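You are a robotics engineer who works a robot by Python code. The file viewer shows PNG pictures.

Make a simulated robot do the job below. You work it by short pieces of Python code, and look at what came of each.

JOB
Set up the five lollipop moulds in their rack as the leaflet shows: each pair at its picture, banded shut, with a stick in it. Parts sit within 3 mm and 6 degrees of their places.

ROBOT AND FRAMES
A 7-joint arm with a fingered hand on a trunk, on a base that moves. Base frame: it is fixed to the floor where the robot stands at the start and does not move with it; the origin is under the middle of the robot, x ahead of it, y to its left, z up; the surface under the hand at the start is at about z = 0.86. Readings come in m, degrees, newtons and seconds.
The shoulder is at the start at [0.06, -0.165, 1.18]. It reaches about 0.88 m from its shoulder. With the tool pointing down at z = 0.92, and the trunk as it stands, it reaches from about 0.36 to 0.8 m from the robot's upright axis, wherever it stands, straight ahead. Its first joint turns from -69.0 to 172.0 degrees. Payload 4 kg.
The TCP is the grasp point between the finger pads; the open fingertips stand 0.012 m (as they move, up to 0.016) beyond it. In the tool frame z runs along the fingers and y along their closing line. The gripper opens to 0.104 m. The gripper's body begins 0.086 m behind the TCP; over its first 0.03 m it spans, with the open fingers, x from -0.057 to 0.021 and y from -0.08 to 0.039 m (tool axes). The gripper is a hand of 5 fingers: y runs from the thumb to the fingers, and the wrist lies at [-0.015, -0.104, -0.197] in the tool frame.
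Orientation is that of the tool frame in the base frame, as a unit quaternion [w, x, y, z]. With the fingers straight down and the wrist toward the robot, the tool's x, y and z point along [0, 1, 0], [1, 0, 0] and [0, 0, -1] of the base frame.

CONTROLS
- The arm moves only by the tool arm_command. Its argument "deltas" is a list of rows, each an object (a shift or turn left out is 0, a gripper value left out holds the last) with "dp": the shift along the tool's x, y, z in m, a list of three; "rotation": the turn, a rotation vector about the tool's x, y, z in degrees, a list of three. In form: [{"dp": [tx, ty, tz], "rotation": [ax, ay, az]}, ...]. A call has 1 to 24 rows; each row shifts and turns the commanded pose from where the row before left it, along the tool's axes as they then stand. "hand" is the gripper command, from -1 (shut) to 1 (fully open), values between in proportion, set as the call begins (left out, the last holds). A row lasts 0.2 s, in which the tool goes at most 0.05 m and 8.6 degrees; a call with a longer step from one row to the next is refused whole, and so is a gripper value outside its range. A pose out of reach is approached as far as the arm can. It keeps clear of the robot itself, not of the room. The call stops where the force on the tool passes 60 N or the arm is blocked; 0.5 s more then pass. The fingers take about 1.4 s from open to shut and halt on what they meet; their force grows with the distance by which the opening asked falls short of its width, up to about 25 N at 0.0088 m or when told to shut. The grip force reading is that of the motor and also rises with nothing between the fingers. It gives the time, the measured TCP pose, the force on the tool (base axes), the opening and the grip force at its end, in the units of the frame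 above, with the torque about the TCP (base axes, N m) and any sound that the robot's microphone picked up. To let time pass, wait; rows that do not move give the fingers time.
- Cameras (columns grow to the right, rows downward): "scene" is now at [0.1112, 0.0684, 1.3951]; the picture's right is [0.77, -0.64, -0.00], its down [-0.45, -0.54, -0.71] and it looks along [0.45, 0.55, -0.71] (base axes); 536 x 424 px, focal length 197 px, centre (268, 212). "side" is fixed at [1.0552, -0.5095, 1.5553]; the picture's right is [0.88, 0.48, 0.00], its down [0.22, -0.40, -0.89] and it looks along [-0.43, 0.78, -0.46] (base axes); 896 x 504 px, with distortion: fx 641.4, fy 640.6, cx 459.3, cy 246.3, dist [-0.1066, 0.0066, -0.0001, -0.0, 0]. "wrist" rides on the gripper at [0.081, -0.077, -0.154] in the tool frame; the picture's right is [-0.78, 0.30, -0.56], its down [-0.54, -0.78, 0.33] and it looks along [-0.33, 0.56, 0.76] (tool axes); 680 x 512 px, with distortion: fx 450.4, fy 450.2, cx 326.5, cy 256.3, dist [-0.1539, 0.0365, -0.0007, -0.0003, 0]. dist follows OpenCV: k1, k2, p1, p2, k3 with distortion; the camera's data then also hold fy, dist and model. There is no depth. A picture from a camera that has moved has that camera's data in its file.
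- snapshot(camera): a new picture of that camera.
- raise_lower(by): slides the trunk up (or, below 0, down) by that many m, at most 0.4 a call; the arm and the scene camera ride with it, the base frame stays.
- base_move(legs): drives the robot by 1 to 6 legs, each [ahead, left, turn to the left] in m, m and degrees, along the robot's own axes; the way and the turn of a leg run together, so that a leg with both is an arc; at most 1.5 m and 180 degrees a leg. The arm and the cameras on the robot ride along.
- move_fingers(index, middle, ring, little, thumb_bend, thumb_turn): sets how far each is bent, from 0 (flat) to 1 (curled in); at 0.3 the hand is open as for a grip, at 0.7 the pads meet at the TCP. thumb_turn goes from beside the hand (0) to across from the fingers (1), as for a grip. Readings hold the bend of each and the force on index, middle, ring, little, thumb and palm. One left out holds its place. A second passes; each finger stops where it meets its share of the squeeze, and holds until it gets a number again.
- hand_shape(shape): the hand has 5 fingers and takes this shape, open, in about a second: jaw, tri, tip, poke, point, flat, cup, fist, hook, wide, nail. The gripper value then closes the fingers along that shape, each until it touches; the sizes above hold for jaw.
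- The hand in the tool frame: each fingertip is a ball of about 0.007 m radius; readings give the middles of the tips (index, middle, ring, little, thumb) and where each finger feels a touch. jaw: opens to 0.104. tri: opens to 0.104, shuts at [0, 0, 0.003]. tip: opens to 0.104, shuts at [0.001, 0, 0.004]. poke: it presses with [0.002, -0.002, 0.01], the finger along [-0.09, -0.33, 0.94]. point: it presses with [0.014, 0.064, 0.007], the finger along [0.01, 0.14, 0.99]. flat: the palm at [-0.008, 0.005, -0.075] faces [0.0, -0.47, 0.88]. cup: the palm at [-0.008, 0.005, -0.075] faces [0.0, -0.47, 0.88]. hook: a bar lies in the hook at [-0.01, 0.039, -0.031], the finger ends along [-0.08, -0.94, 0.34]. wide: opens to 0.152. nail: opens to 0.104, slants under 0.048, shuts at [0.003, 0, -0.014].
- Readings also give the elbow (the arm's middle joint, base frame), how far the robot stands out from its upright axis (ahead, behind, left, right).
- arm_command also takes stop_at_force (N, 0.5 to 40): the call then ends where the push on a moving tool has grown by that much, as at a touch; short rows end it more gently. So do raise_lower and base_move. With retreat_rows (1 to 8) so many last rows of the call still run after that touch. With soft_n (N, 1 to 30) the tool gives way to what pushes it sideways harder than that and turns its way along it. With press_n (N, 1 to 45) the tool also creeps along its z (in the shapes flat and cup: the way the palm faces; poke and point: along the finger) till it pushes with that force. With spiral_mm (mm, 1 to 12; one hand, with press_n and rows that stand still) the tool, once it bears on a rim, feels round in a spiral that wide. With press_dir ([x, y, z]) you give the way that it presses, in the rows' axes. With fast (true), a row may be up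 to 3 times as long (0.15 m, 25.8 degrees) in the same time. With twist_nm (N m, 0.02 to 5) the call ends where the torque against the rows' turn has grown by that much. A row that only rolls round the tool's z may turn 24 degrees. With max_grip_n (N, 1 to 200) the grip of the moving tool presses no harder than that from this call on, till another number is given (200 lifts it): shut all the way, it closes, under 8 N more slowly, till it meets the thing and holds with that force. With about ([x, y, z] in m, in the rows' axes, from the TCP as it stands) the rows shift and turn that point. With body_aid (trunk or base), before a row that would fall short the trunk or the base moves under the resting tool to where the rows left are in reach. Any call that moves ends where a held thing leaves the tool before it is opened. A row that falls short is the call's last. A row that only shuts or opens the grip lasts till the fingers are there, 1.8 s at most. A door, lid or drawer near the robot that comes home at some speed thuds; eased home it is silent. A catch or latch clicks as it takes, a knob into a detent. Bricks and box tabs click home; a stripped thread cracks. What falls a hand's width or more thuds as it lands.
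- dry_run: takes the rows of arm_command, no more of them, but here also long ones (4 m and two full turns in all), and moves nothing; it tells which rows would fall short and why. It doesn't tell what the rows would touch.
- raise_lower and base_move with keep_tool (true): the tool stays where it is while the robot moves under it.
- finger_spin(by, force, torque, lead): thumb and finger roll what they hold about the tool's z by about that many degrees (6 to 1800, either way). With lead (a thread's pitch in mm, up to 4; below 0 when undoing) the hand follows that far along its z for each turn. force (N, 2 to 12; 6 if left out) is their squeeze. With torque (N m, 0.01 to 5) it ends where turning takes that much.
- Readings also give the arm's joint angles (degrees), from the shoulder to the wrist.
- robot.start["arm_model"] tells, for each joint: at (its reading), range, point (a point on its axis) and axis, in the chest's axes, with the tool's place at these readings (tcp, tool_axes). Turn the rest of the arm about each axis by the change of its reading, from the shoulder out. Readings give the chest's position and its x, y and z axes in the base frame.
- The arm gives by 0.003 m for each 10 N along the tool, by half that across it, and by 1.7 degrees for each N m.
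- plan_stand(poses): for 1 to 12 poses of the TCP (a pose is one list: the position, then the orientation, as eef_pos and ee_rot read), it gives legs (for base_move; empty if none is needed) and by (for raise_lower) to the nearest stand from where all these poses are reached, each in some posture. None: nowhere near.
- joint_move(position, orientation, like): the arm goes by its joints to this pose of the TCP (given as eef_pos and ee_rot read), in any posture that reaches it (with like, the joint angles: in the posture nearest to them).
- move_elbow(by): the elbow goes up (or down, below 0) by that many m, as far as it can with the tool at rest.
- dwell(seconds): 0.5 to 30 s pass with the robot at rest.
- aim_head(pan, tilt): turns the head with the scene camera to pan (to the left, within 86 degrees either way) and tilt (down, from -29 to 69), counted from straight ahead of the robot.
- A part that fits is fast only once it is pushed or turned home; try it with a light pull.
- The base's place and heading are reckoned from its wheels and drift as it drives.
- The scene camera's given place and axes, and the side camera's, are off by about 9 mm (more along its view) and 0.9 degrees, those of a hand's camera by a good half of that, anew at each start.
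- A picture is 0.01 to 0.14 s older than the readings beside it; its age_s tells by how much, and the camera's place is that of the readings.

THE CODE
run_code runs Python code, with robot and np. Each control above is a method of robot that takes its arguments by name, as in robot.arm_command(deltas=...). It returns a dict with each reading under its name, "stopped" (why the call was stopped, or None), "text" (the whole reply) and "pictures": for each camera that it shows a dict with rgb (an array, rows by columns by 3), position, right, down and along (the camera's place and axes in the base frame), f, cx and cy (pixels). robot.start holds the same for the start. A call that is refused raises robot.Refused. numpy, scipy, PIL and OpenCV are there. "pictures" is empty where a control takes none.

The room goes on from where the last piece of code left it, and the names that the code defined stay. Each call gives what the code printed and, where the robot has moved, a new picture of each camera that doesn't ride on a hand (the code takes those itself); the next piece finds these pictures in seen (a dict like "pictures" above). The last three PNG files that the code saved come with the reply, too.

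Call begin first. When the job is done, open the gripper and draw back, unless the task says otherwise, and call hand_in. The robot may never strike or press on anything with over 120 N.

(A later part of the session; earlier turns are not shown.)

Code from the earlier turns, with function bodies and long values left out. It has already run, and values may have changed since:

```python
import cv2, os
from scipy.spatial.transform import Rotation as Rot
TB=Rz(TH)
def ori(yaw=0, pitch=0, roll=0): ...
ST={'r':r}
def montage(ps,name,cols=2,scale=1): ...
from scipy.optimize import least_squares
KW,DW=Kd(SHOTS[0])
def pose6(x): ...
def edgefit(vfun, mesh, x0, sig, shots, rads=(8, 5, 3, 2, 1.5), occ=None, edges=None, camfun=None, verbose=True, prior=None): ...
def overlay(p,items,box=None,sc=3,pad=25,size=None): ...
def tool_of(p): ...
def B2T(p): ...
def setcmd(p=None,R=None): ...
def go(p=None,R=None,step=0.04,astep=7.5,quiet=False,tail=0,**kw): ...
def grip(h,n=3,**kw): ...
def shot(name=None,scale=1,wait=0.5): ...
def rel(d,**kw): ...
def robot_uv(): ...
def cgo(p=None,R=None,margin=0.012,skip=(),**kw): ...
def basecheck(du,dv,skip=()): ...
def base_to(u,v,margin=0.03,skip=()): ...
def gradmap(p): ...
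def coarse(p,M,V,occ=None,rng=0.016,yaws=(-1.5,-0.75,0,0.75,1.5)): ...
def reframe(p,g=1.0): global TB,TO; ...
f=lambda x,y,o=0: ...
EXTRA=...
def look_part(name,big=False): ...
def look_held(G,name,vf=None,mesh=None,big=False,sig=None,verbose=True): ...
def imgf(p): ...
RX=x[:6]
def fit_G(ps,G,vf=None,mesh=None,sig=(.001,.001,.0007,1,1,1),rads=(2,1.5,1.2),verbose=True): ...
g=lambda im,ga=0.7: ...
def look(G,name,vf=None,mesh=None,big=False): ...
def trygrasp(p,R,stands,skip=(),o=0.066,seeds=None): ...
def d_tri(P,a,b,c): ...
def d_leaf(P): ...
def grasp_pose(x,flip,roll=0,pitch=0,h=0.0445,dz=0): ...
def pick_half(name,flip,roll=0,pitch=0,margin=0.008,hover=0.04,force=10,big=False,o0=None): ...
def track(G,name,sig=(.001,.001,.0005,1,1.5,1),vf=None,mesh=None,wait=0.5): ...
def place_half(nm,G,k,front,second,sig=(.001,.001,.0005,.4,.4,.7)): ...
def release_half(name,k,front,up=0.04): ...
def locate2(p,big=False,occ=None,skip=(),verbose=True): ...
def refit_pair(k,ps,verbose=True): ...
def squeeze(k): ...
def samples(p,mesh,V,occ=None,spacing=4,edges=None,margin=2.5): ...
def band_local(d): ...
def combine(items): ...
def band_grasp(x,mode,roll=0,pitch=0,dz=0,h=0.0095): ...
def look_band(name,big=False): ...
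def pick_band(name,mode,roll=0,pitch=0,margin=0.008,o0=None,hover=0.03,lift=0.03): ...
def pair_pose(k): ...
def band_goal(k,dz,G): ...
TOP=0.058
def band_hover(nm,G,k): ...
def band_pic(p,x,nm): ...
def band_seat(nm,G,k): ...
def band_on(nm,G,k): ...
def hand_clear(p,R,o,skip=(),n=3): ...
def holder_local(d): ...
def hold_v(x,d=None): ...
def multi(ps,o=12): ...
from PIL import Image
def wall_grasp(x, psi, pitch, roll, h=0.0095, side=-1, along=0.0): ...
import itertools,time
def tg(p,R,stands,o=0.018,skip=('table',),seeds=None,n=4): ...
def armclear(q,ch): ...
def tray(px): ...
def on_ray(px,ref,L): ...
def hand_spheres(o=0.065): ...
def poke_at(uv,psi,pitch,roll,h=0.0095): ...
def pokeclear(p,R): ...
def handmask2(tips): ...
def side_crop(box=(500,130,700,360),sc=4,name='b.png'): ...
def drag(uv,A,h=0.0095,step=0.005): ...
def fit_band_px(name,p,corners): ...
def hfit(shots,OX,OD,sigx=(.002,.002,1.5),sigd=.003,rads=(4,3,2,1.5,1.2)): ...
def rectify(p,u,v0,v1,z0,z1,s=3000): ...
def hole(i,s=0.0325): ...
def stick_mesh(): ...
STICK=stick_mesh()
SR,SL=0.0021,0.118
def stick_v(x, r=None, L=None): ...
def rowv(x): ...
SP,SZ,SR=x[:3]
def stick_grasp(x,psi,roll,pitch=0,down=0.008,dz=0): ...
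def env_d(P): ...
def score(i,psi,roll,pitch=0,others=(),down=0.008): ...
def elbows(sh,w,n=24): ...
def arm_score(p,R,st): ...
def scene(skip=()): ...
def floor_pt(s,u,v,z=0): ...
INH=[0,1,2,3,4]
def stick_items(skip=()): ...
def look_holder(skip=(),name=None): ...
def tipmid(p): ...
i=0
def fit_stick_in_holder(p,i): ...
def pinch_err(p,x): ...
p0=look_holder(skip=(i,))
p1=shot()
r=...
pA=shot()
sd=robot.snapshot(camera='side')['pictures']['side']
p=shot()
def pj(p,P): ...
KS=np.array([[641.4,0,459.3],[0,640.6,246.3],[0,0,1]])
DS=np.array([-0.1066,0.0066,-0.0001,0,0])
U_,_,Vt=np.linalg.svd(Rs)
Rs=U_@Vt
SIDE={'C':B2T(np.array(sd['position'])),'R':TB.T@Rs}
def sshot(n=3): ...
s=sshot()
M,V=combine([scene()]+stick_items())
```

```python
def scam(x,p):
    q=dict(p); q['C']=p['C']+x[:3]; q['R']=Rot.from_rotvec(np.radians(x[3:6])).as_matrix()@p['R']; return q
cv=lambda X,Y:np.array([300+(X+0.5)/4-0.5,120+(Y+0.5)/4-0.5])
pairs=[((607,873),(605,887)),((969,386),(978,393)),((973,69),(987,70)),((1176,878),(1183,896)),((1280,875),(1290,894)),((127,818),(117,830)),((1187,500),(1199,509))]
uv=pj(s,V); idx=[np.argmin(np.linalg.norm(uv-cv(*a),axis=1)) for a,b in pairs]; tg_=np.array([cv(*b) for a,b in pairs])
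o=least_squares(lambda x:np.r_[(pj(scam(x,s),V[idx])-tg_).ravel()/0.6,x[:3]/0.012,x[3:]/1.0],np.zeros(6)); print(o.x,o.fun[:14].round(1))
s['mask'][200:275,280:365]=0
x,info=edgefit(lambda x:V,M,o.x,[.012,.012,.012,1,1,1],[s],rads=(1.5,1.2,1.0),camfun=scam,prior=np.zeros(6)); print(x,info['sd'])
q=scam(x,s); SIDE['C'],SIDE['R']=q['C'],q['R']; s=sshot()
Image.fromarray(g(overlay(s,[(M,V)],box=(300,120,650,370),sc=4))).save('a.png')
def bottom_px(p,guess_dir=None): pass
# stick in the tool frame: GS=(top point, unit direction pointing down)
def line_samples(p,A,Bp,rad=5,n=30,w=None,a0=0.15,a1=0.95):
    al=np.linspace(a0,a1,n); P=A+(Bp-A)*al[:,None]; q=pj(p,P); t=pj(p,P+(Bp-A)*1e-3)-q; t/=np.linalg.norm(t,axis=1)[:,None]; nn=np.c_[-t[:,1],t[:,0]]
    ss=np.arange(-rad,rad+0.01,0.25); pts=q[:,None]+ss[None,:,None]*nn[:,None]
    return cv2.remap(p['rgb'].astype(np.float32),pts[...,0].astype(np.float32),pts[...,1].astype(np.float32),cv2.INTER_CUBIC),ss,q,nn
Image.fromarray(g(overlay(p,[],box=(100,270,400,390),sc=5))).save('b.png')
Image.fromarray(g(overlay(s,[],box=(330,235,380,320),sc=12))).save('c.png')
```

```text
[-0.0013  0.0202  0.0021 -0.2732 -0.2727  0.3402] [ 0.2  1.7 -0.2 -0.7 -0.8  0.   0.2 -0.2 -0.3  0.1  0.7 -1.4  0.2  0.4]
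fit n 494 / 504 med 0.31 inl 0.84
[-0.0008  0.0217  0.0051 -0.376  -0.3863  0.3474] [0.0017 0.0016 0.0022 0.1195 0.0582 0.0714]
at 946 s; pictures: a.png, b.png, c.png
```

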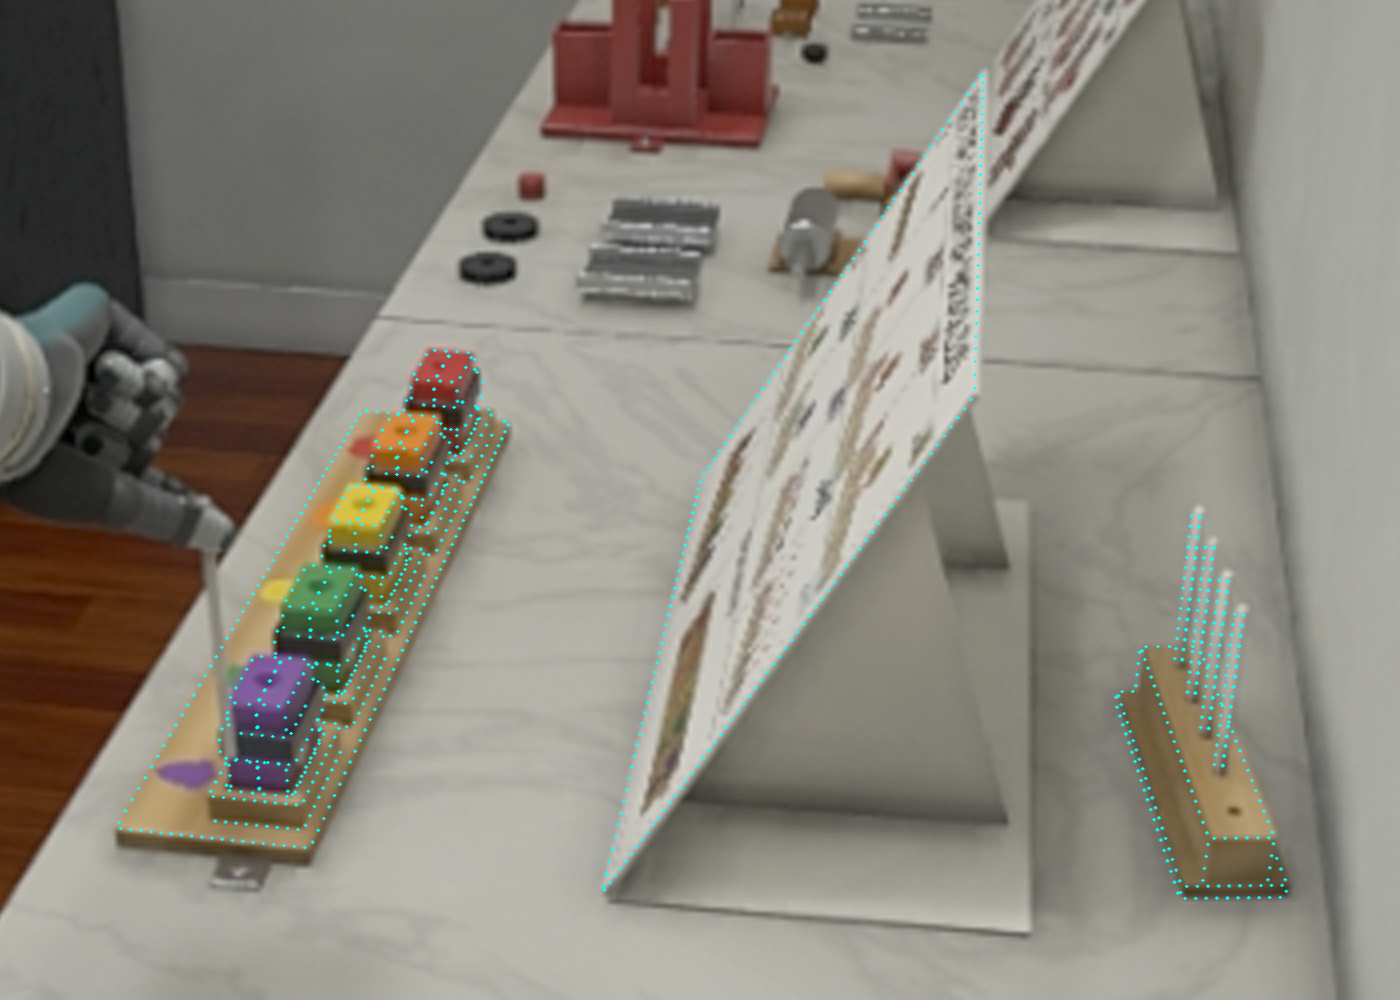

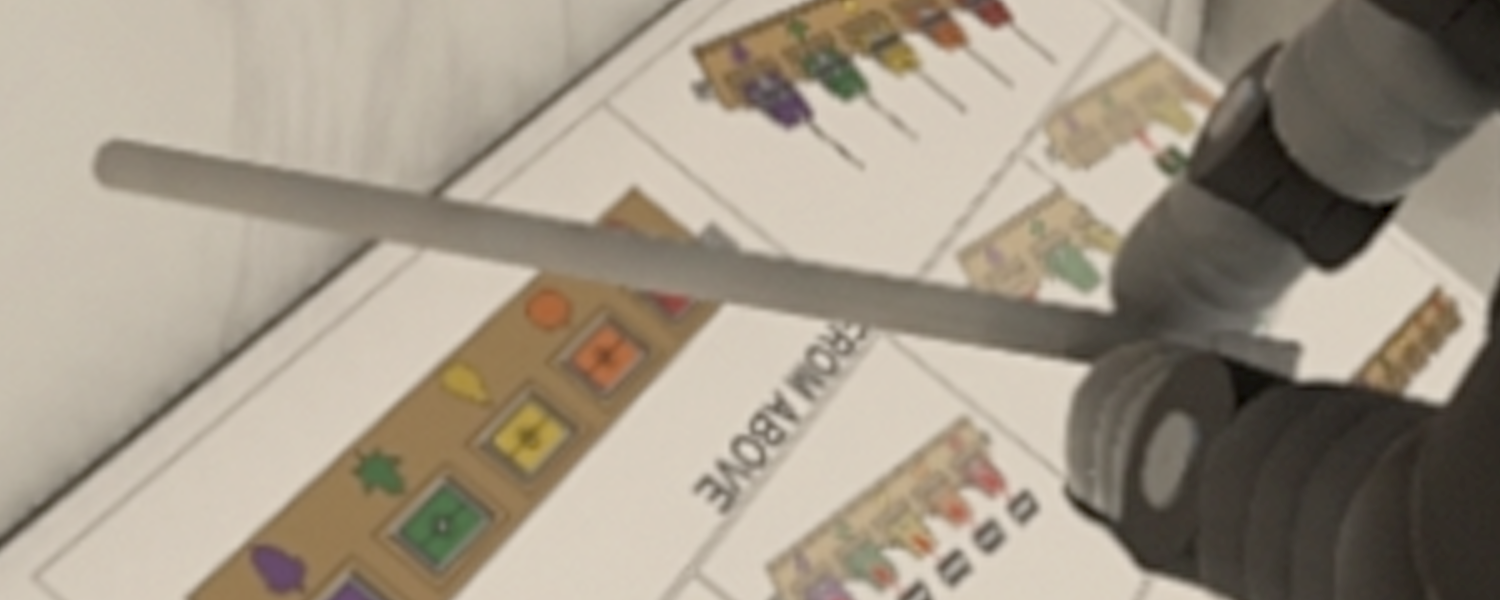

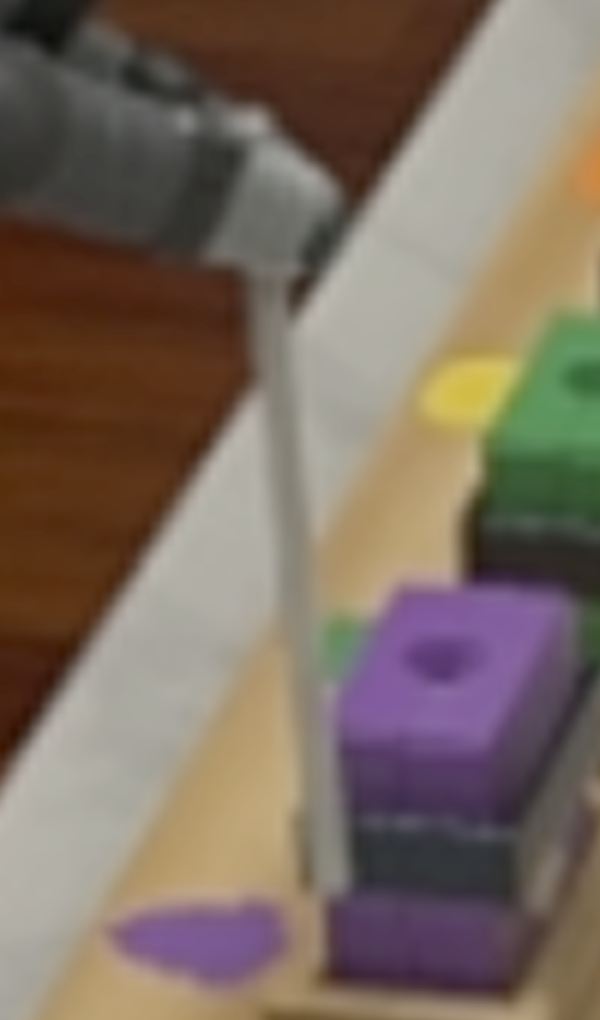

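```python
cgo([0.45,0.12,1.10],ori(85,0,-50),step=0.03,astep=5,margin=0.03)
cgo([0.43,0.22,1.10],ori(50,0,-50),step=0.03,astep=5,margin=0.03)
def edge_score(p,top,dirs,L,side=False):
    gx,gy=gradmap(p) if not side else sgrad(p)
    al=np.linspace(0.2,0.93,25); out=[]
    for d in dirs:
        P=top+d*L*al[:,None]; n3=np.cross(P-p['C'],d); n3/=np.linalg.norm(n3,axis=1)[:,None]; sc=0
        q0=pj(p,P)
        for sg in (1,-1):
            q=pj(p,P+sg*SR*n3); n=q-q0; n/=np.linalg.norm(n,axis=1)[:,None]
            mx,my=q[:,0].astype(np.float32)[None],q[:,1].astype(np.float32)[None]
            G_=cv2.remap(gx,mx,my,cv2.INTER_LINEAR)[0]*n[:,:1]+cv2.remap(gy,mx,my,cv2.INTER_LINEAR)[0]*n[:,1:]
            sc+=np.minimum(np.linalg.norm(G_,axis=1),10).mean()
        out.append(sc)
    return np.array(out)
def sgrad(p):
    im=imgf(p); return cv2.Sobel(im,cv2.CV_32F,1,0,ksize=3)/8,cv2.Sobel(im,cv2.CV_32F,0,1,ksize=3)/8
def held_stick(p,GS):
    t,R=tool_of(p); top=t+R@GS[0]; up=-(R@GS[1]); return np.r_[top,0,np.degrees(np.arctan2(up[0],up[2])),-np.degrees(np.arcsin(up[1]))]
def toGS(p,x):
    t,R=tool_of(p); return R.T@(x[:3]-t),-(R.T@pose6(x)[1][:,2])
def stick_fit(p,s,GS=None,dn=0.010,fitL=False,search=True,sigt=3.0,vis=1.0):
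    global SL
    t,R=tool_of(p); mid=tipmid(p)
    if search:
        A_=np.radians(np.arange(-12,12.1,0.4)); dirs=np.array([[np.tan(a),np.tan(b),-1] for a in A_ for b in A_]); dirs/=np.linalg.norm(dirs,axis=1)[:,None]
        sw=edge_score(p,mid,dirs,SL-dn); top=np.argsort(-sw)[:400]; sc=sw[top]+edge_score(s,mid,dirs[top],SL-dn,True)
        d=dirs[top[sc.argmax()]]; GS=(R.T@(mid-d*dn-t),R.T@d)
    x0=np.r_[held_stick(p,GS),SL]
    pm=dict(p); pm['mask']=p['mask']; sm=dict(s); sm['mask']=s['mask'].copy(); c=pj(s,mid)[0]; cv2.circle(sm['mask'],(int(c[0]),int(c[1])),9,0,-1)
    M,V=scene()
    x,info=edgefit(lambda x:stick_v(x[:6],L=x[6]),STICK,x0,[.0008,.0008,.0008,0,sigt,sigt,.004 if fitL else 0],[pm,sm],rads=(3,2,1.5,1.2,1.0),occ=V[M.tri],verbose=False)
    if fitL: print('  L',x[6])
    GS=toGS(p,x[:6]); d=R@GS[1]
    print('  stick n',info['n'],'inl %.2f med %.2f'%(info['inl'],info['med']),'tilt u,v',np.degrees(np.arcsin(d[:2])).round(2),'sd',info['sd'][4:6].round(2),'top-mid',((x[:3]-mid)*1000).round(1),'bottom',(x[:3]+d*x[6]).round(4))
    return GS,x
def stick_pic(p,s,x,name='a.png'):
    it=[(STICK,stick_v(x[:6],L=x[6] if len(x)>6 else None))]; c=pj(s,x[:3]+[0,0,-0.07])[0].astype(int)
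    a=g(overlay(p,it,box=(40,230,400,410),sc=3.2)); b=g(overlay(s,[],box=(c[0]-25,c[1]-48,c[0]+25,c[1]+48),sc=6)); b2=g(overlay(s,it,box=(c[0]-25,c[1]-48,c[0]+25,c[1]+48),sc=6))
    Image.fromarray(np.hstack([a[:576],b[:576],b2[:576]])).save(name)
p=shot(); locate2(p); s=sshot()
t0=time.time(); GS,x=stick_fit(p,s,fitL=True); print(time.time()-t0); stick_pic(p,s,x)
```

```text
clear ((0.154, 'pur1', 'itip'), np.float64(0.5))
t 948.2 stop None p [0.4504 0.1188 1.0992] ypr [ 85.2  -0.1 -49.8] F [-0.2 -0.3 -0.3] open 0.0004 gf 8.3 ff 8.3 8.2 J [48, 86, -60, 130, 72, -24, -54]
  clear ((0.16, 'pur1', 'itip'), np.float64(0.25))
t 950.1 stop None p [0.4312 0.2195 1.0995] ypr [ 49.9  -0.2 -49.9] F [-0.6 -0.6  0. ] open 0.0004 gf 7.8 ff 8.2 8.1 J [47, 46, -62, 143, 10, -91, 6]
shot 246
  loc n 939 inl 0.84 med 0.25 d [ 0.97 -0.36 -0.12] [-0.    0.06  0.13] tool [0.4307 0.2184 1.1003] [ 50.09  -0.16 -49.84]
  L 0.11799977137693102
  stick n 105 inl 0.59 med 0.50 tilt u,v [-4.96 -2.56] sd [0.55 0.2 ] top-mid [ 0.4  0.2 10. ] bottom [0.4226 0.2114 0.9906]
0.7232837677001953
at 951 s; pictures: scene, side, a.png
```

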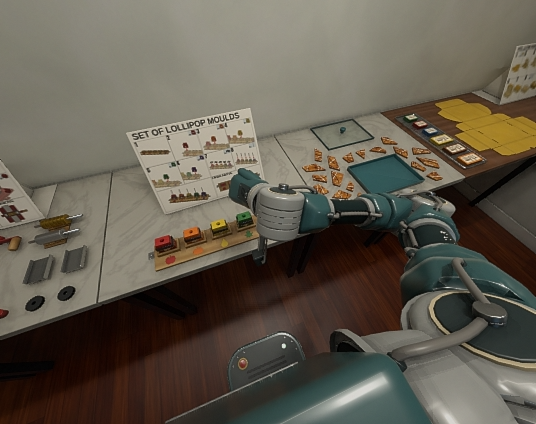

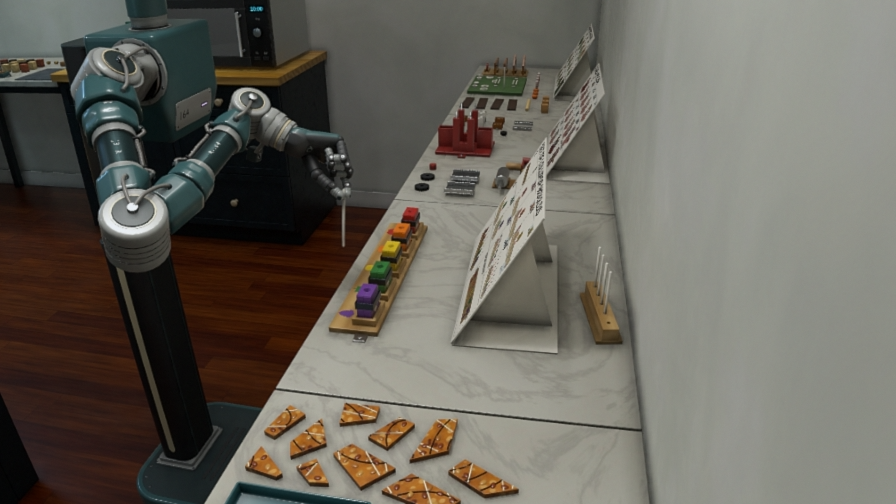

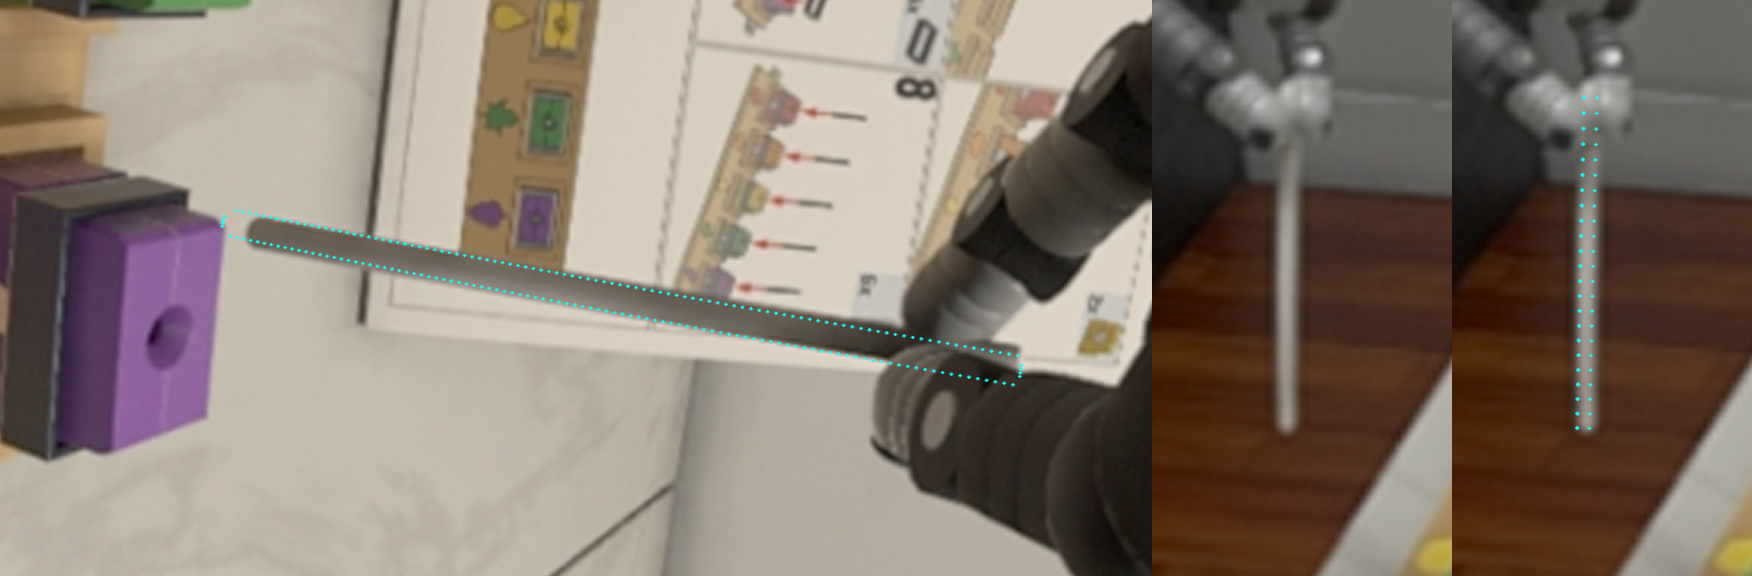

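```python
def line_plane(ps,A,Bp,rng=0.004,a0=0.18,a1=0.9,extra=0.0,cap=10):
    # ps: shots sharing one camera pose; search lateral offsets at both ends
    p=ps[0]; d=(Bp-A)/np.linalg.norm(Bp-A); n3=np.cross((A+Bp)/2-p['C'],d); n3/=np.linalg.norm(n3)
    al=np.linspace(a0,a1,50); ds=0.0001; ss=np.arange(-rng-0.006,rng+0.006+ds/2,ds)
    P=(A+(Bp-A)*al[:,None])[:,None]+ss[None,:,None]*n3; q=pj(p,P.reshape(-1,3)).reshape(len(al),len(ss),2).astype(np.float32)
    mpp=ds/np.linalg.norm(q[:,1]-q[:,0],axis=1).mean(); k=max(1,int(round(0.5*mpp/ds))); E=0
    for pp in ps:
        pr=cv2.remap(imgf(pp),q[...,0],q[...,1],cv2.INTER_CUBIC); pr=cv2.blur(pr,(1,3))
        gr=np.zeros(pr.shape[:2]); gr[:,k:-k]=np.linalg.norm(pr[:,2*k:]-pr[:,:-2*k],axis=2); E=E+cap*np.tanh(gr/cap/2)*2
    h=int(round((SR+extra)/ds)); E2=np.sqrt(np.roll(E,h,1)*np.roll(E,-h,1))+0.25*(np.roll(E,h,1)+np.roll(E,-h,1))
    o=np.arange(-rng,rng+ds/2,ds); oa,ob=np.meshgrid(o,o,indexing='ij'); 
    idx=np.round((oa[...,None]*(1-al)+ob[...,None]*al-ss[0])/ds).astype(int); sc=E2[np.arange(len(al)),idx].mean(-1)
    sc=cv2.GaussianBlur(sc,(0,0),1.5); ia,ib=np.unravel_index(sc.argmax(),sc.shape)
    A2,B2=A+o[ia]*n3,Bp+o[ib]*n3; n=np.cross(A2-p['C'],B2-p['C']); n/=np.linalg.norm(n)
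    return n,A2,B2,sc.max()/len(ps),(o[ia],o[ib])
def end_along(ps,A,d,lo,hi):
    p=ps[0]; s_=np.arange(lo,hi,0.0001); n3=np.cross(A-p['C'],d); n3/=np.linalg.norm(n3); E=0
    for pp in ps:
        pr=0
        for o in (-0.0005,0,0.0005):
            q=pj(p,A+s_[:,None]*d+o*n3).astype(np.float32); pr=pr+cv2.remap(imgf(pp),q[None,:,0],q[None,:,1],cv2.INTER_CUBIC)[0]/3
        E=E+np.linalg.norm(pr[8:]-pr[:-8],axis=1)
    j=E.argmax(); sj=s_[4+j]; v=A+sj*d-p['C']; v/=np.linalg.norm(v); ct=abs(v@d)/np.sqrt(1-(v@d)**2)
    return sj,SR*ct,E.max()/len(ps)
def stick_fit(p,s,GS=None,dn=0.010,more=(),rng=0.004,a1=0.9):
    t,R=tool_of(p); mid=tipmid(p)
    if GS is None:
        A_=np.radians(np.arange(-12,12.1,0.5)); dirs=np.array([[np.tan(a),np.tan(b),-1] for a in A_ for b in A_]); dirs/=np.linalg.norm(dirs,axis=1)[:,None]
        sw=edge_score(p,mid,dirs,SL-dn); top=np.argsort(-sw)[:300]; sc=sw[top]+edge_score(s,mid,dirs[top],SL-dn,True)
        d=dirs[top[sc.argmax()]]; A=mid-d*dn
    else: A=t+R@GS[0]; d=R@GS[1]
    Bp=A+d*SL; ps=[p]+list(more)
    nw,A2,B2,scw,ow=line_plane(ps,A,Bp,rng,a1=a1)
    ns,A3,B3,scs,os_=line_plane([s],A2,B2,rng,a0=0.25,a1=a1,extra=0.0004,cap=30)
    d=np.cross(nw,ns); d/=np.linalg.norm(d); d*=-np.sign(d[2])
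    # depth: the axis passes the pinch; take the point of the wrist plane nearest to it
    c=mid-nw*((mid-p['C'])@nw); off=(c-s['C'])@ns
    sj,cor,e=end_along(ps,c,d,0.09,0.12); Lb=sj-cor
    top=c+d*(Lb-SL); GS=(R.T@(top-t),R.T@d)
    print('  scores %.1f %.1f'%(scw,scs),'offs',np.round(ow,4),np.round(os_,4),'tilt u,v',np.degrees(np.arcsin(d[:2])).round(2),'pinch off wrist %.1f side %.1f'%((mid-p['C'])@nw*1000,off*1000),'below pinch %.1f (e %.0f)'%(Lb*1000,e))
    return GS,held_stick(p,GS)
SL=0.115
GS,x=stick_fit(p,s); stick_pic(p,s,x); print(GS)
```

```text
scores 26.3 82.7 offs [ 0.0004 -0.0006] [0.001  0.0011] tilt u,v [-4.18 -3.46] pinch off wrist -0.3 side -1.0 below pinch 105.1 (e 145)
(array([-0.0074,  0.0009, -0.003 ]), array([ 0.7717, -0.0957,  0.6288]))
at 951 s; pictures: a.png
```

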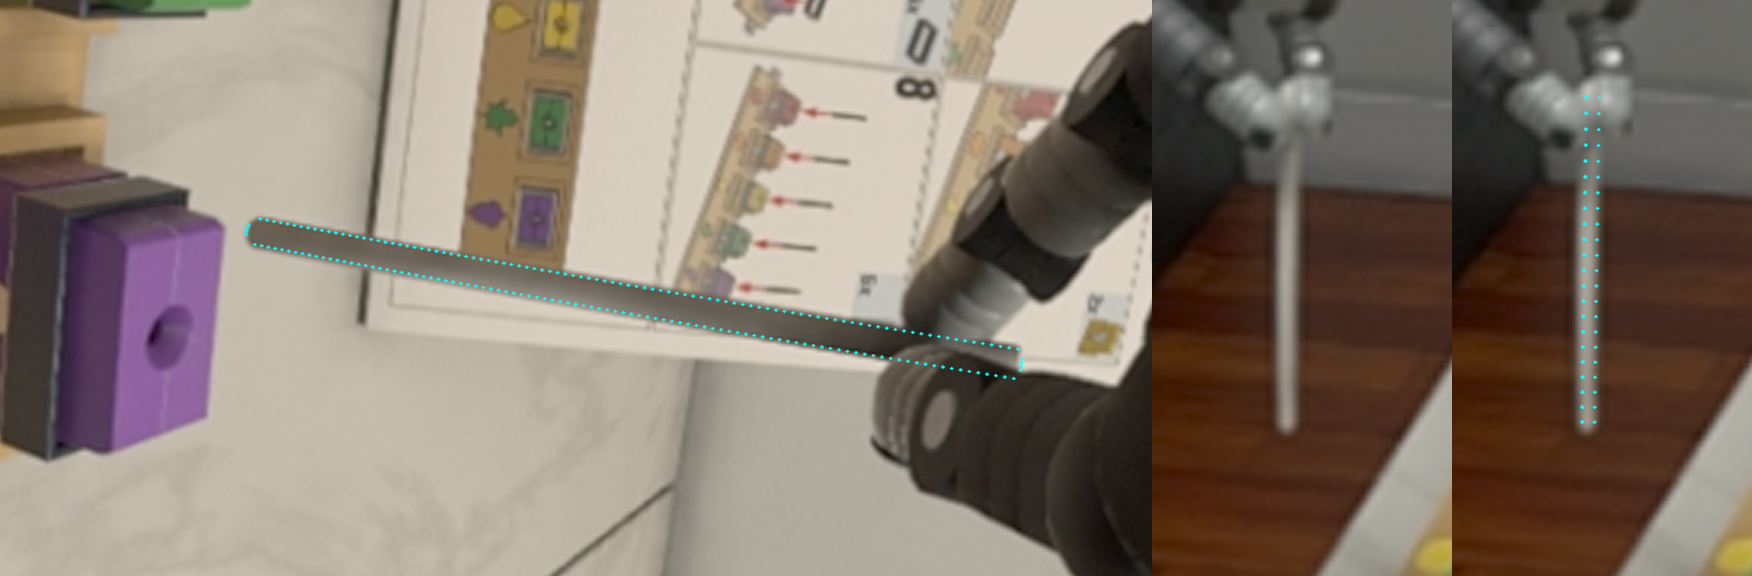

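```python
ZTOP=RX[2]+TOP; print(ZTOP)
def hole_xy(k): return pair_pose(k)[:2]
def tool_for_stick(GS,xy,zb,psi=62,roll=None):
    roll=-np.degrees(np.arctan2(GS[1][0],GS[1][2])) if roll is None else roll
    R=ori(psi,0,roll); d=R@GS[1]; ax=np.cross(d,[0,0,-1.]); n=np.linalg.norm(ax)
    if n>1e-9: R=Rot.from_rotvec(ax/n*np.arcsin(n)).as_matrix()@R
    return np.array([xy[0],xy[1],zb])-R@(GS[0]+GS[1]*SL),R
def look_s(GS,big=False):
    p=shot(); t,R=tool_of(p); locate2(p,big=big,occ=stick_v(held_stick(p,GS),r=0.0035)[STICK.tri])
    if big: reframe(p)
    setcmd(*tool_of(p)); return p
def stick_state(p,GS,k):
    t,R=tool_of(p); d=R@GS[1]; b=t+R@GS[0]+d*SL; e=np.r_[b[:2]-hole_xy(k),b[2]-ZTOP]*1000
    print('  tip-hole',e.round(2),'tilt',np.degrees(np.arcsin(d[:2])).round(2)); return e
def hole_pic(p,s,k,x,name='a.png'):
    it=[(STICK,stick_v(x[:6]))]; h=np.r_[hole_xy(k),ZTOP]; c=pj(p,h)[0].astype(int); box=(c[0]-50,c[1]-55,c[0]+90,c[1]+55)
    a0=g(overlay(p,[],box=box,sc=5)); a=g(overlay(p,it+[scene()],box=box,sc=5))
    def mark(im,cam,box,sc):
        q=(pj(cam,np.array([h+[0,0,z] for z in np.arange(-0.006,0.1,0.004)]))-[box[0],box[1]]+0.5)*sc-0.5
        for u_ in q: cv2.circle(im,(int(u_[0]*8),int(u_[1]*8)),10,(255,0,0),-1,cv2.LINE_AA,3)
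    mark(a,p,box,5)
    c=pj(s,h)[0].astype(int); bs=(c[0]-14,c[1]-41,c[0]+14,c[1]+14); b0=g(overlay(s,[],box=bs,sc=10)); b=b0.copy(); mark(b,s,bs,10)
    Image.fromarray(np.hstack([a0[:550],a[:550],b0[:550],b[:550]])).save(name)
k=0
cgo([0.47,0.22,1.10],ori(62,0,-50),step=0.03,astep=5,margin=0.03)
base_to(-0.08,0.63)
cgo(*tool_for_stick(GS,hole_xy(k),ZTOP+0.035),step=0.02,margin=0.03)
p=look_s(GS,big=True); s=sshot(); GS,x=stick_fit(p,s,GS); stick_state(p,GS,k); stick_pic(p,s,x,'b.png')
go(*tool_for_stick(GS,hole_xy(k),ZTOP+0.005),step=0.005,stop_at_force=3,tail=1)
p=look_s(GS); s=sshot(); GS2,x=stick_fit(p,s,GS,rng=0.003); stick_state(p,GS,k); stick_state(p,GS2,k); hole_pic(p,s,k,held_stick(p,GS))
```

```text
0.9302011042299487
  clear ((0.159, 'grn1', 'itip'), np.float64(1.0))
t 952.2 stop None p [0.4704 0.2202 1.1018] ypr [ 62.1   0.2 -50.1] F [ 0.5 -0.1 -0.2] open 0.0003 gf 8.2 ff 7.7 7.6 J [49, 53, -60, 136, 21, -71, -4]
  base clear (0.159, 'grn1', 'itip')
t 955.1 stop None p [0.428  0.5259 1.0992] ypr [ 62.1   0.  -49.9] F [ 0.2  0.1 -0.2] open 0.0003 gf 7.7 ff 7.5 7.8 J [49, 53, -60, 136, 21, -71, -4]
  robot [-0.0845  0.6382 -0.5297]
  clear ((0.13, 'red1', 'ttip'), np.float64(1.0))
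t 956.8 stop None p [0.4743 0.5246 1.0742] ypr [ 62.1  -5.2 -51. ] F [0.2 0.6 0.2] open 0.0003 gf 7.6 ff 7.5 7.8 J [45, 52, -59, 127, 14, -58, -2]
shot 247
  loc n 379 inl 0.78 med 0.31 d [ 0.82 -6.75 -0.61] [ 0.02  0.04 -0.24] tool [0.4757 0.5182 1.0733] [ 61.82  -5.28 -51.  ]
  scores 26.1 41.1 offs [ 0.0004 -0.0005] [-0.0005  0.0012] tilt u,v [-0.86 -0.68] pinch off wrist -0.6 side 0.4 below pinch 104.5 (e 103)
  tip-hole [-0.81 -8.26 36.4 ] tilt [-0.86 -0.68]
t 959.1 stop None p [0.4743 0.5256 1.0415] ypr [ 61.7  -6.5 -51.2] F [ 0.9 -0.2 -0.6] open 0.0003 gf 7.6 ff 7.7 7.6 J [40, 50, -60, 125, 8, -55, 0]
shot 248
  loc n 561 inl 0.71 med 0.49 d [ 0.37 -0.24  0.4 ] [-0.03  0.06 -0.01] tool [0.475  0.526  1.0423] [ 61.81  -6.48 -51.13]
  scores 26.0 46.2 offs [-0.0001  0.0001] [ 0.0004 -0.001 ] tilt u,v [0.56 0.39] pinch off wrist -0.6 side -0.3 below pinch 113.9 (e 90)
  tip-hole [-0.26  1.47  5.4 ] tilt [-0.18  0.33]
  tip-hole [ 1.17  1.56 -3.97] tilt [0.56 0.39]
at 960 s; pictures: scene, side, b.png, a.png
```

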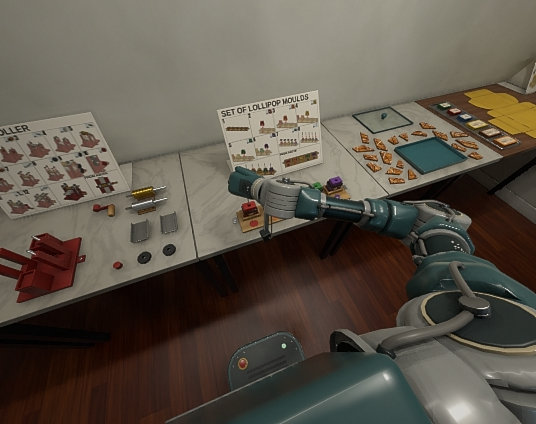

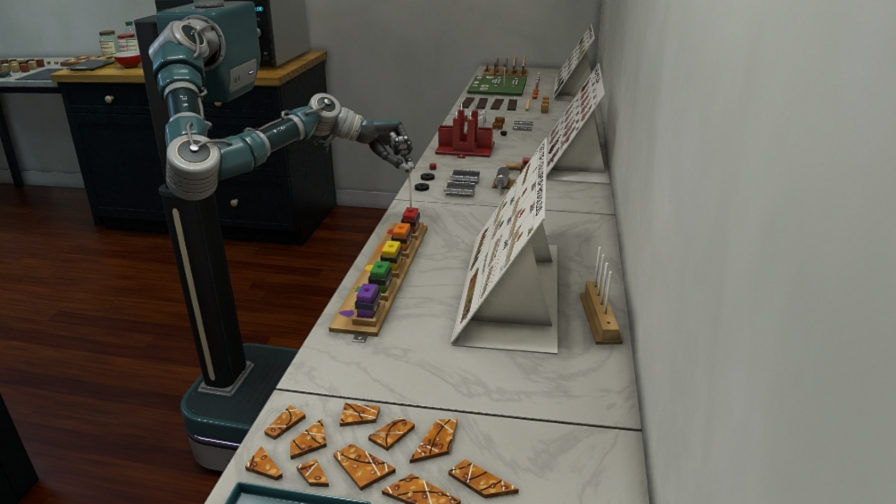

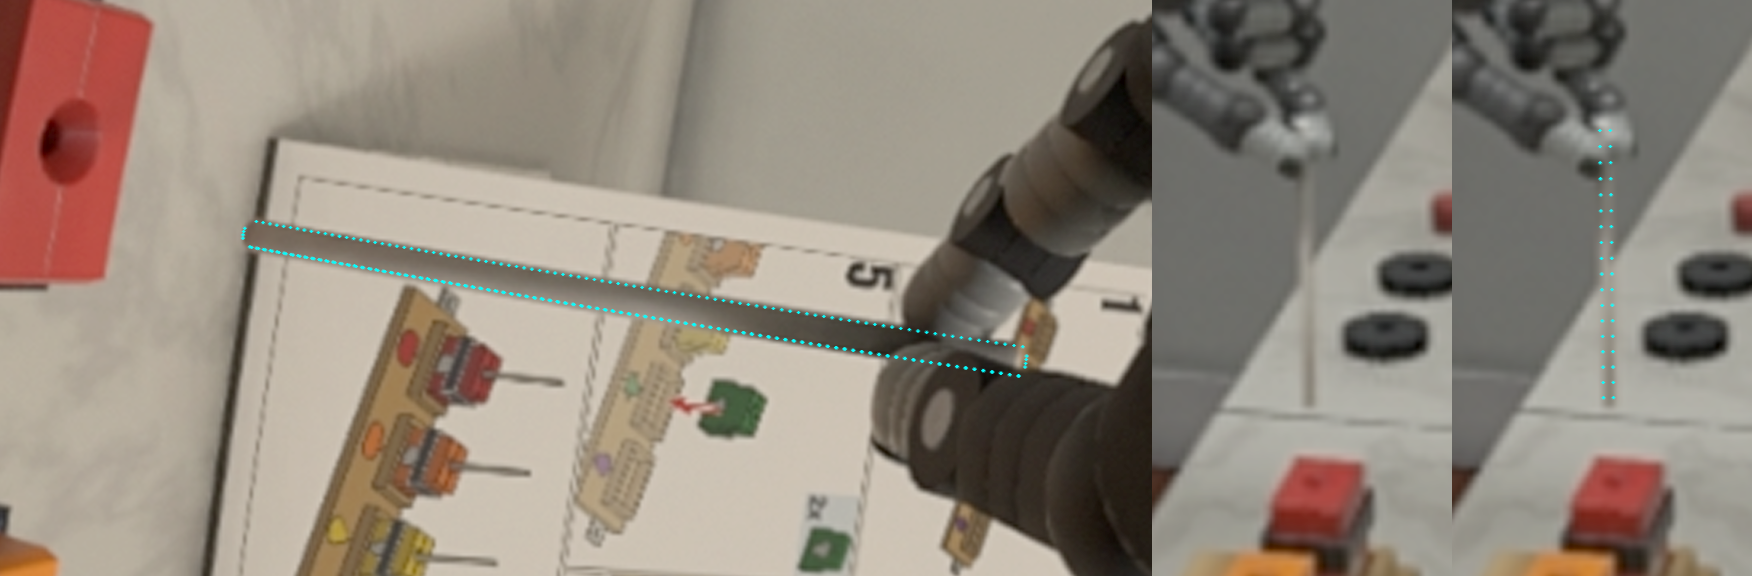

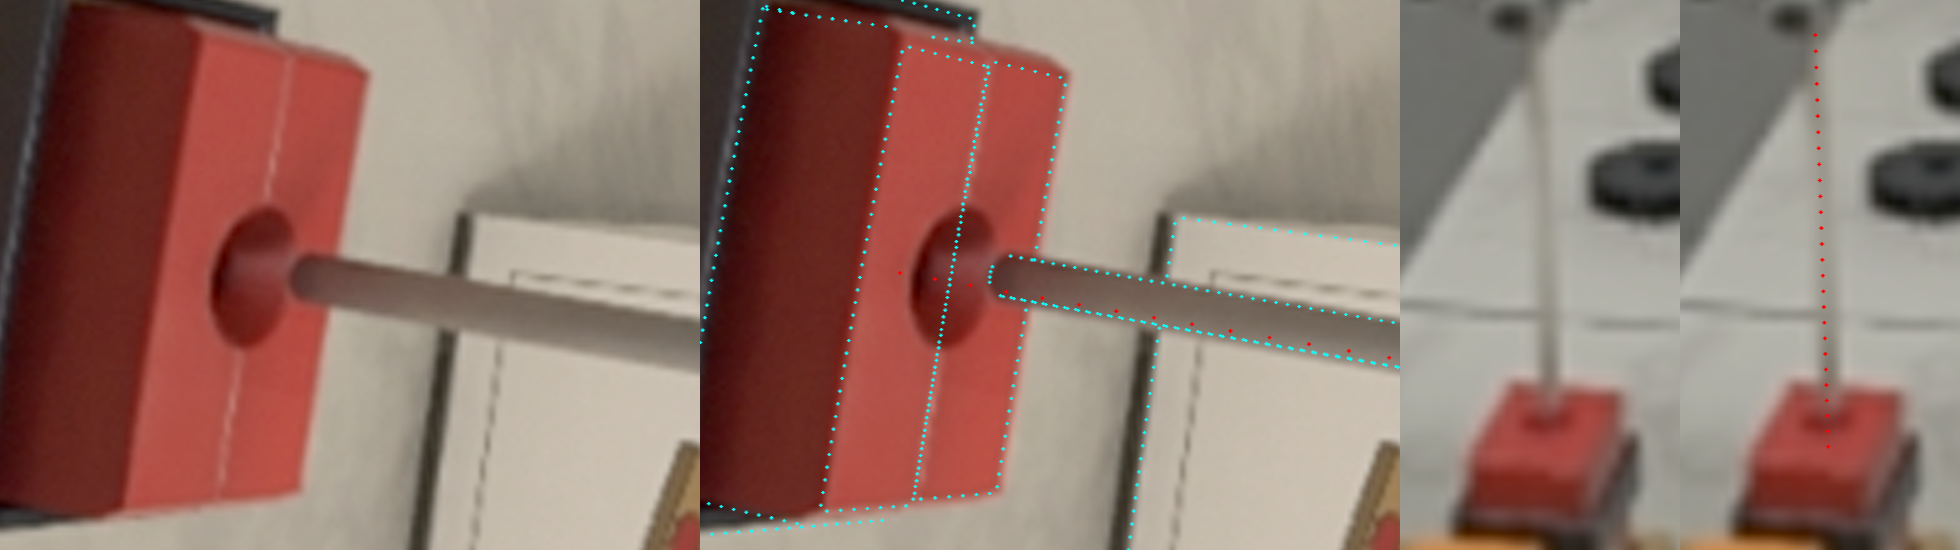

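```python
r=rel([-0.0008,-0.0008,-0.018],step=0.001,stop_at_force=2.5,tail=2)
p=look_s(GS); s=sshot(); stick_state(p,GS,k); hole_pic(p,s,k,held_stick(p,GS),'a.png'); print(ST['r'].get('mean force'))
if not r['stopped']:
    r=rel([0,0,-0.015],step=0.001,stop_at_force=2.5,tail=2)
    p=look_s(GS); s=sshot(); stick_state(p,GS,k); hole_pic(p,s,k,held_stick(p,GS),'b.png'); print(ST['r'].get('mean force'))
```

```text
t 964.1 stop None p [0.4747 0.5237 1.0236] ypr [ 61.8  -6.5 -51.2] F [ 0.   0.2 -0.1] open 0.0003 gf 7.8 ff 7.7 7.7 J [38, 50, -60, 123, 5, -52, 1]
shot 249
  loc n 671 inl 0.73 med 0.41 d [-0.99 -0.03  0.05] [-0.1  0.1 -0. ] tool [0.4737 0.524  1.0245] [ 61.82  -6.47 -51.17]
  tip-hole [ -1.5   -0.65 -12.39] tilt [-0.15  0.3 ]
[0.03, -0.07, 0.28]
t 968.2 stop None p [0.4734 0.524  1.0075] ypr [ 61.8  -6.5 -51.2] F [-0.5 -0.3  0. ] open 0.0003 gf 8.5 ff 7.8 7.8 J [36, 50, -60, 122, 2, -51, 2]
shot 250
  loc n 704 inl 0.76 med 0.41 d [ 0.28 -0.18 -0.3 ] [0.02 0.01 0.02] tool [0.4738 0.5243 1.0087] [ 61.85  -6.55 -51.21]
  tip-hole [ -1.22  -0.25 -28.18] tilt [-0.08  0.36]
[0.25, -0.24, -0.21]
at 969 s; pictures: scene, side, a.png, b.png
```

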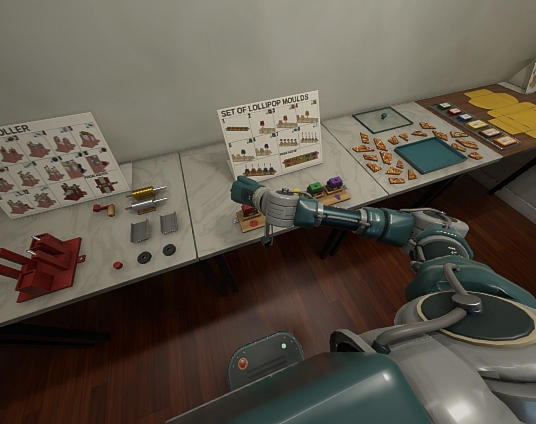

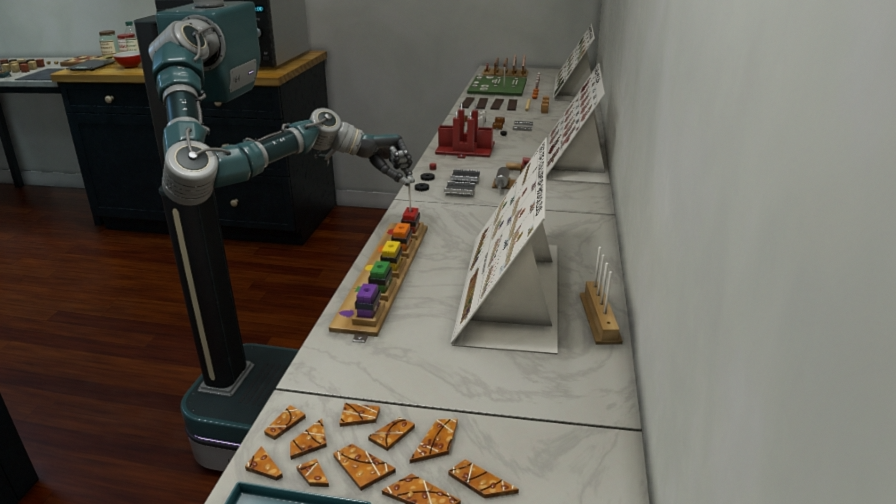

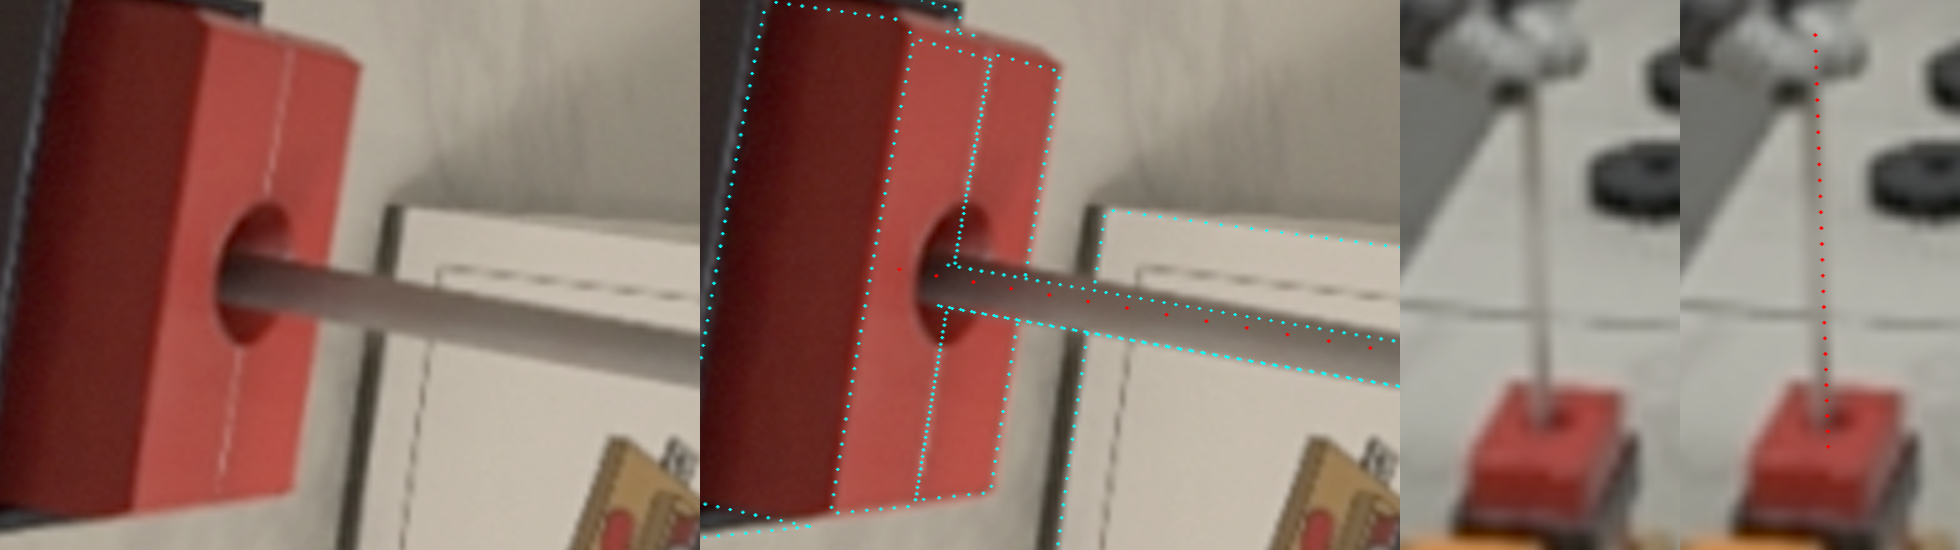

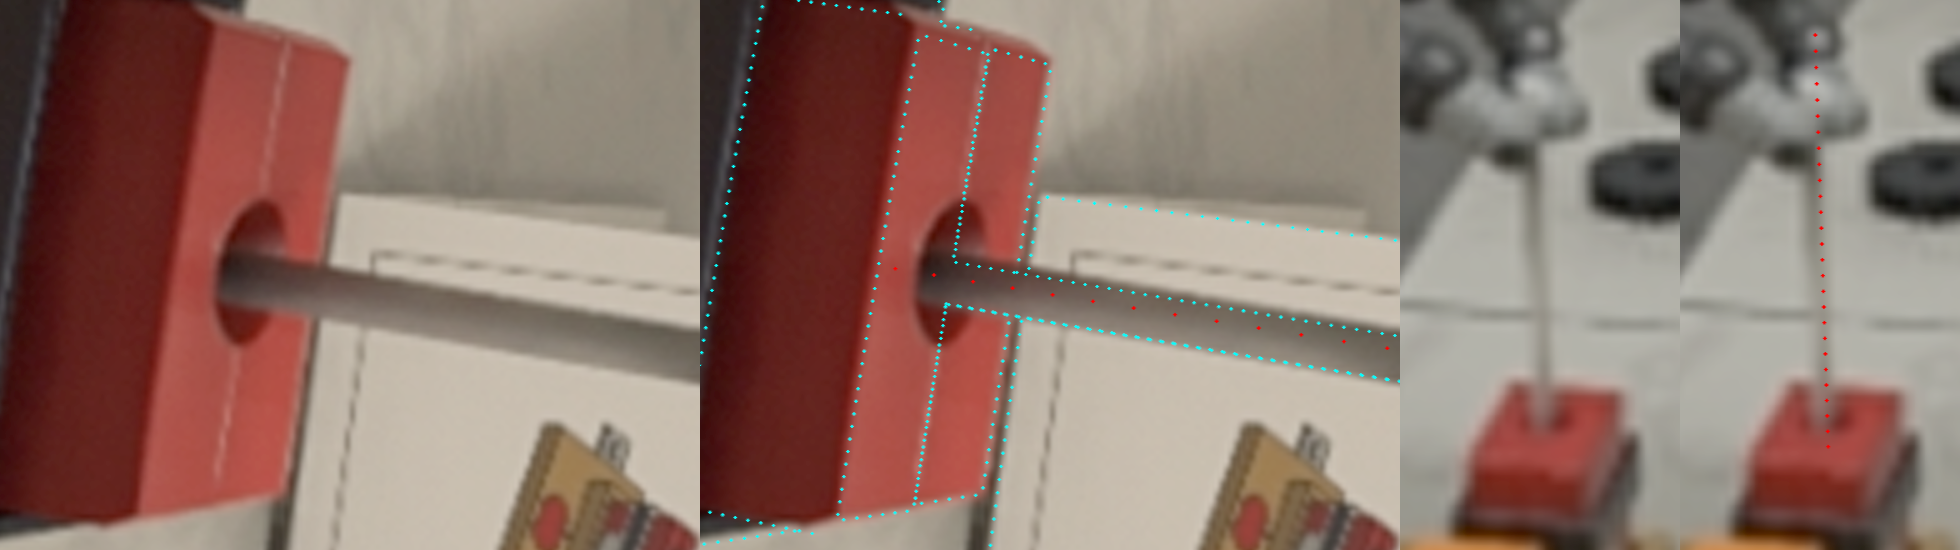

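```python
r=rel([0.001,0.0004,-0.021],step=0.001,stop_at_force=2.5,tail=2)
p=look_s(GS); s=sshot(); stick_state(p,GS,k); hole_pic(p,s,k,held_stick(p,GS),'a.png'); print(ST['r'].get('mean force'))
Image.fromarray(g(overlay(p,[(STICK,stick_v(held_stick(p,GS)))],box=(100,230,400,410),sc=4))).save('b.png')
```

```text
t 970.9 stop stopped in row 8: the force on the tool changed by as much as was asked; the commanded pose now lies on the row's line, as far along as the tool got p [0.474  0.5235 1.0057] ypr [ 61.9  -6.6 -51.2] F [-0.2  0.6  0.7] open 0.0003 gf 8.1 ff 8.1 7.7 J [35, 50, -60, 122, 2, -50, 2]
shot 251
  loc n 698 inl 0.79 med 0.40 d [-0.31 -0.35 -0.53] [0.02 0.07 0.  ] tool [0.4737 0.5236 1.0051] [ 61.83  -6.54 -51.15]
  tip-hole [ -1.44  -0.86 -31.84] tilt [-0.13  0.37]
[0.12, -0.02, 1.39]
at 971 s; pictures: scene, side, a.png, b.png
```

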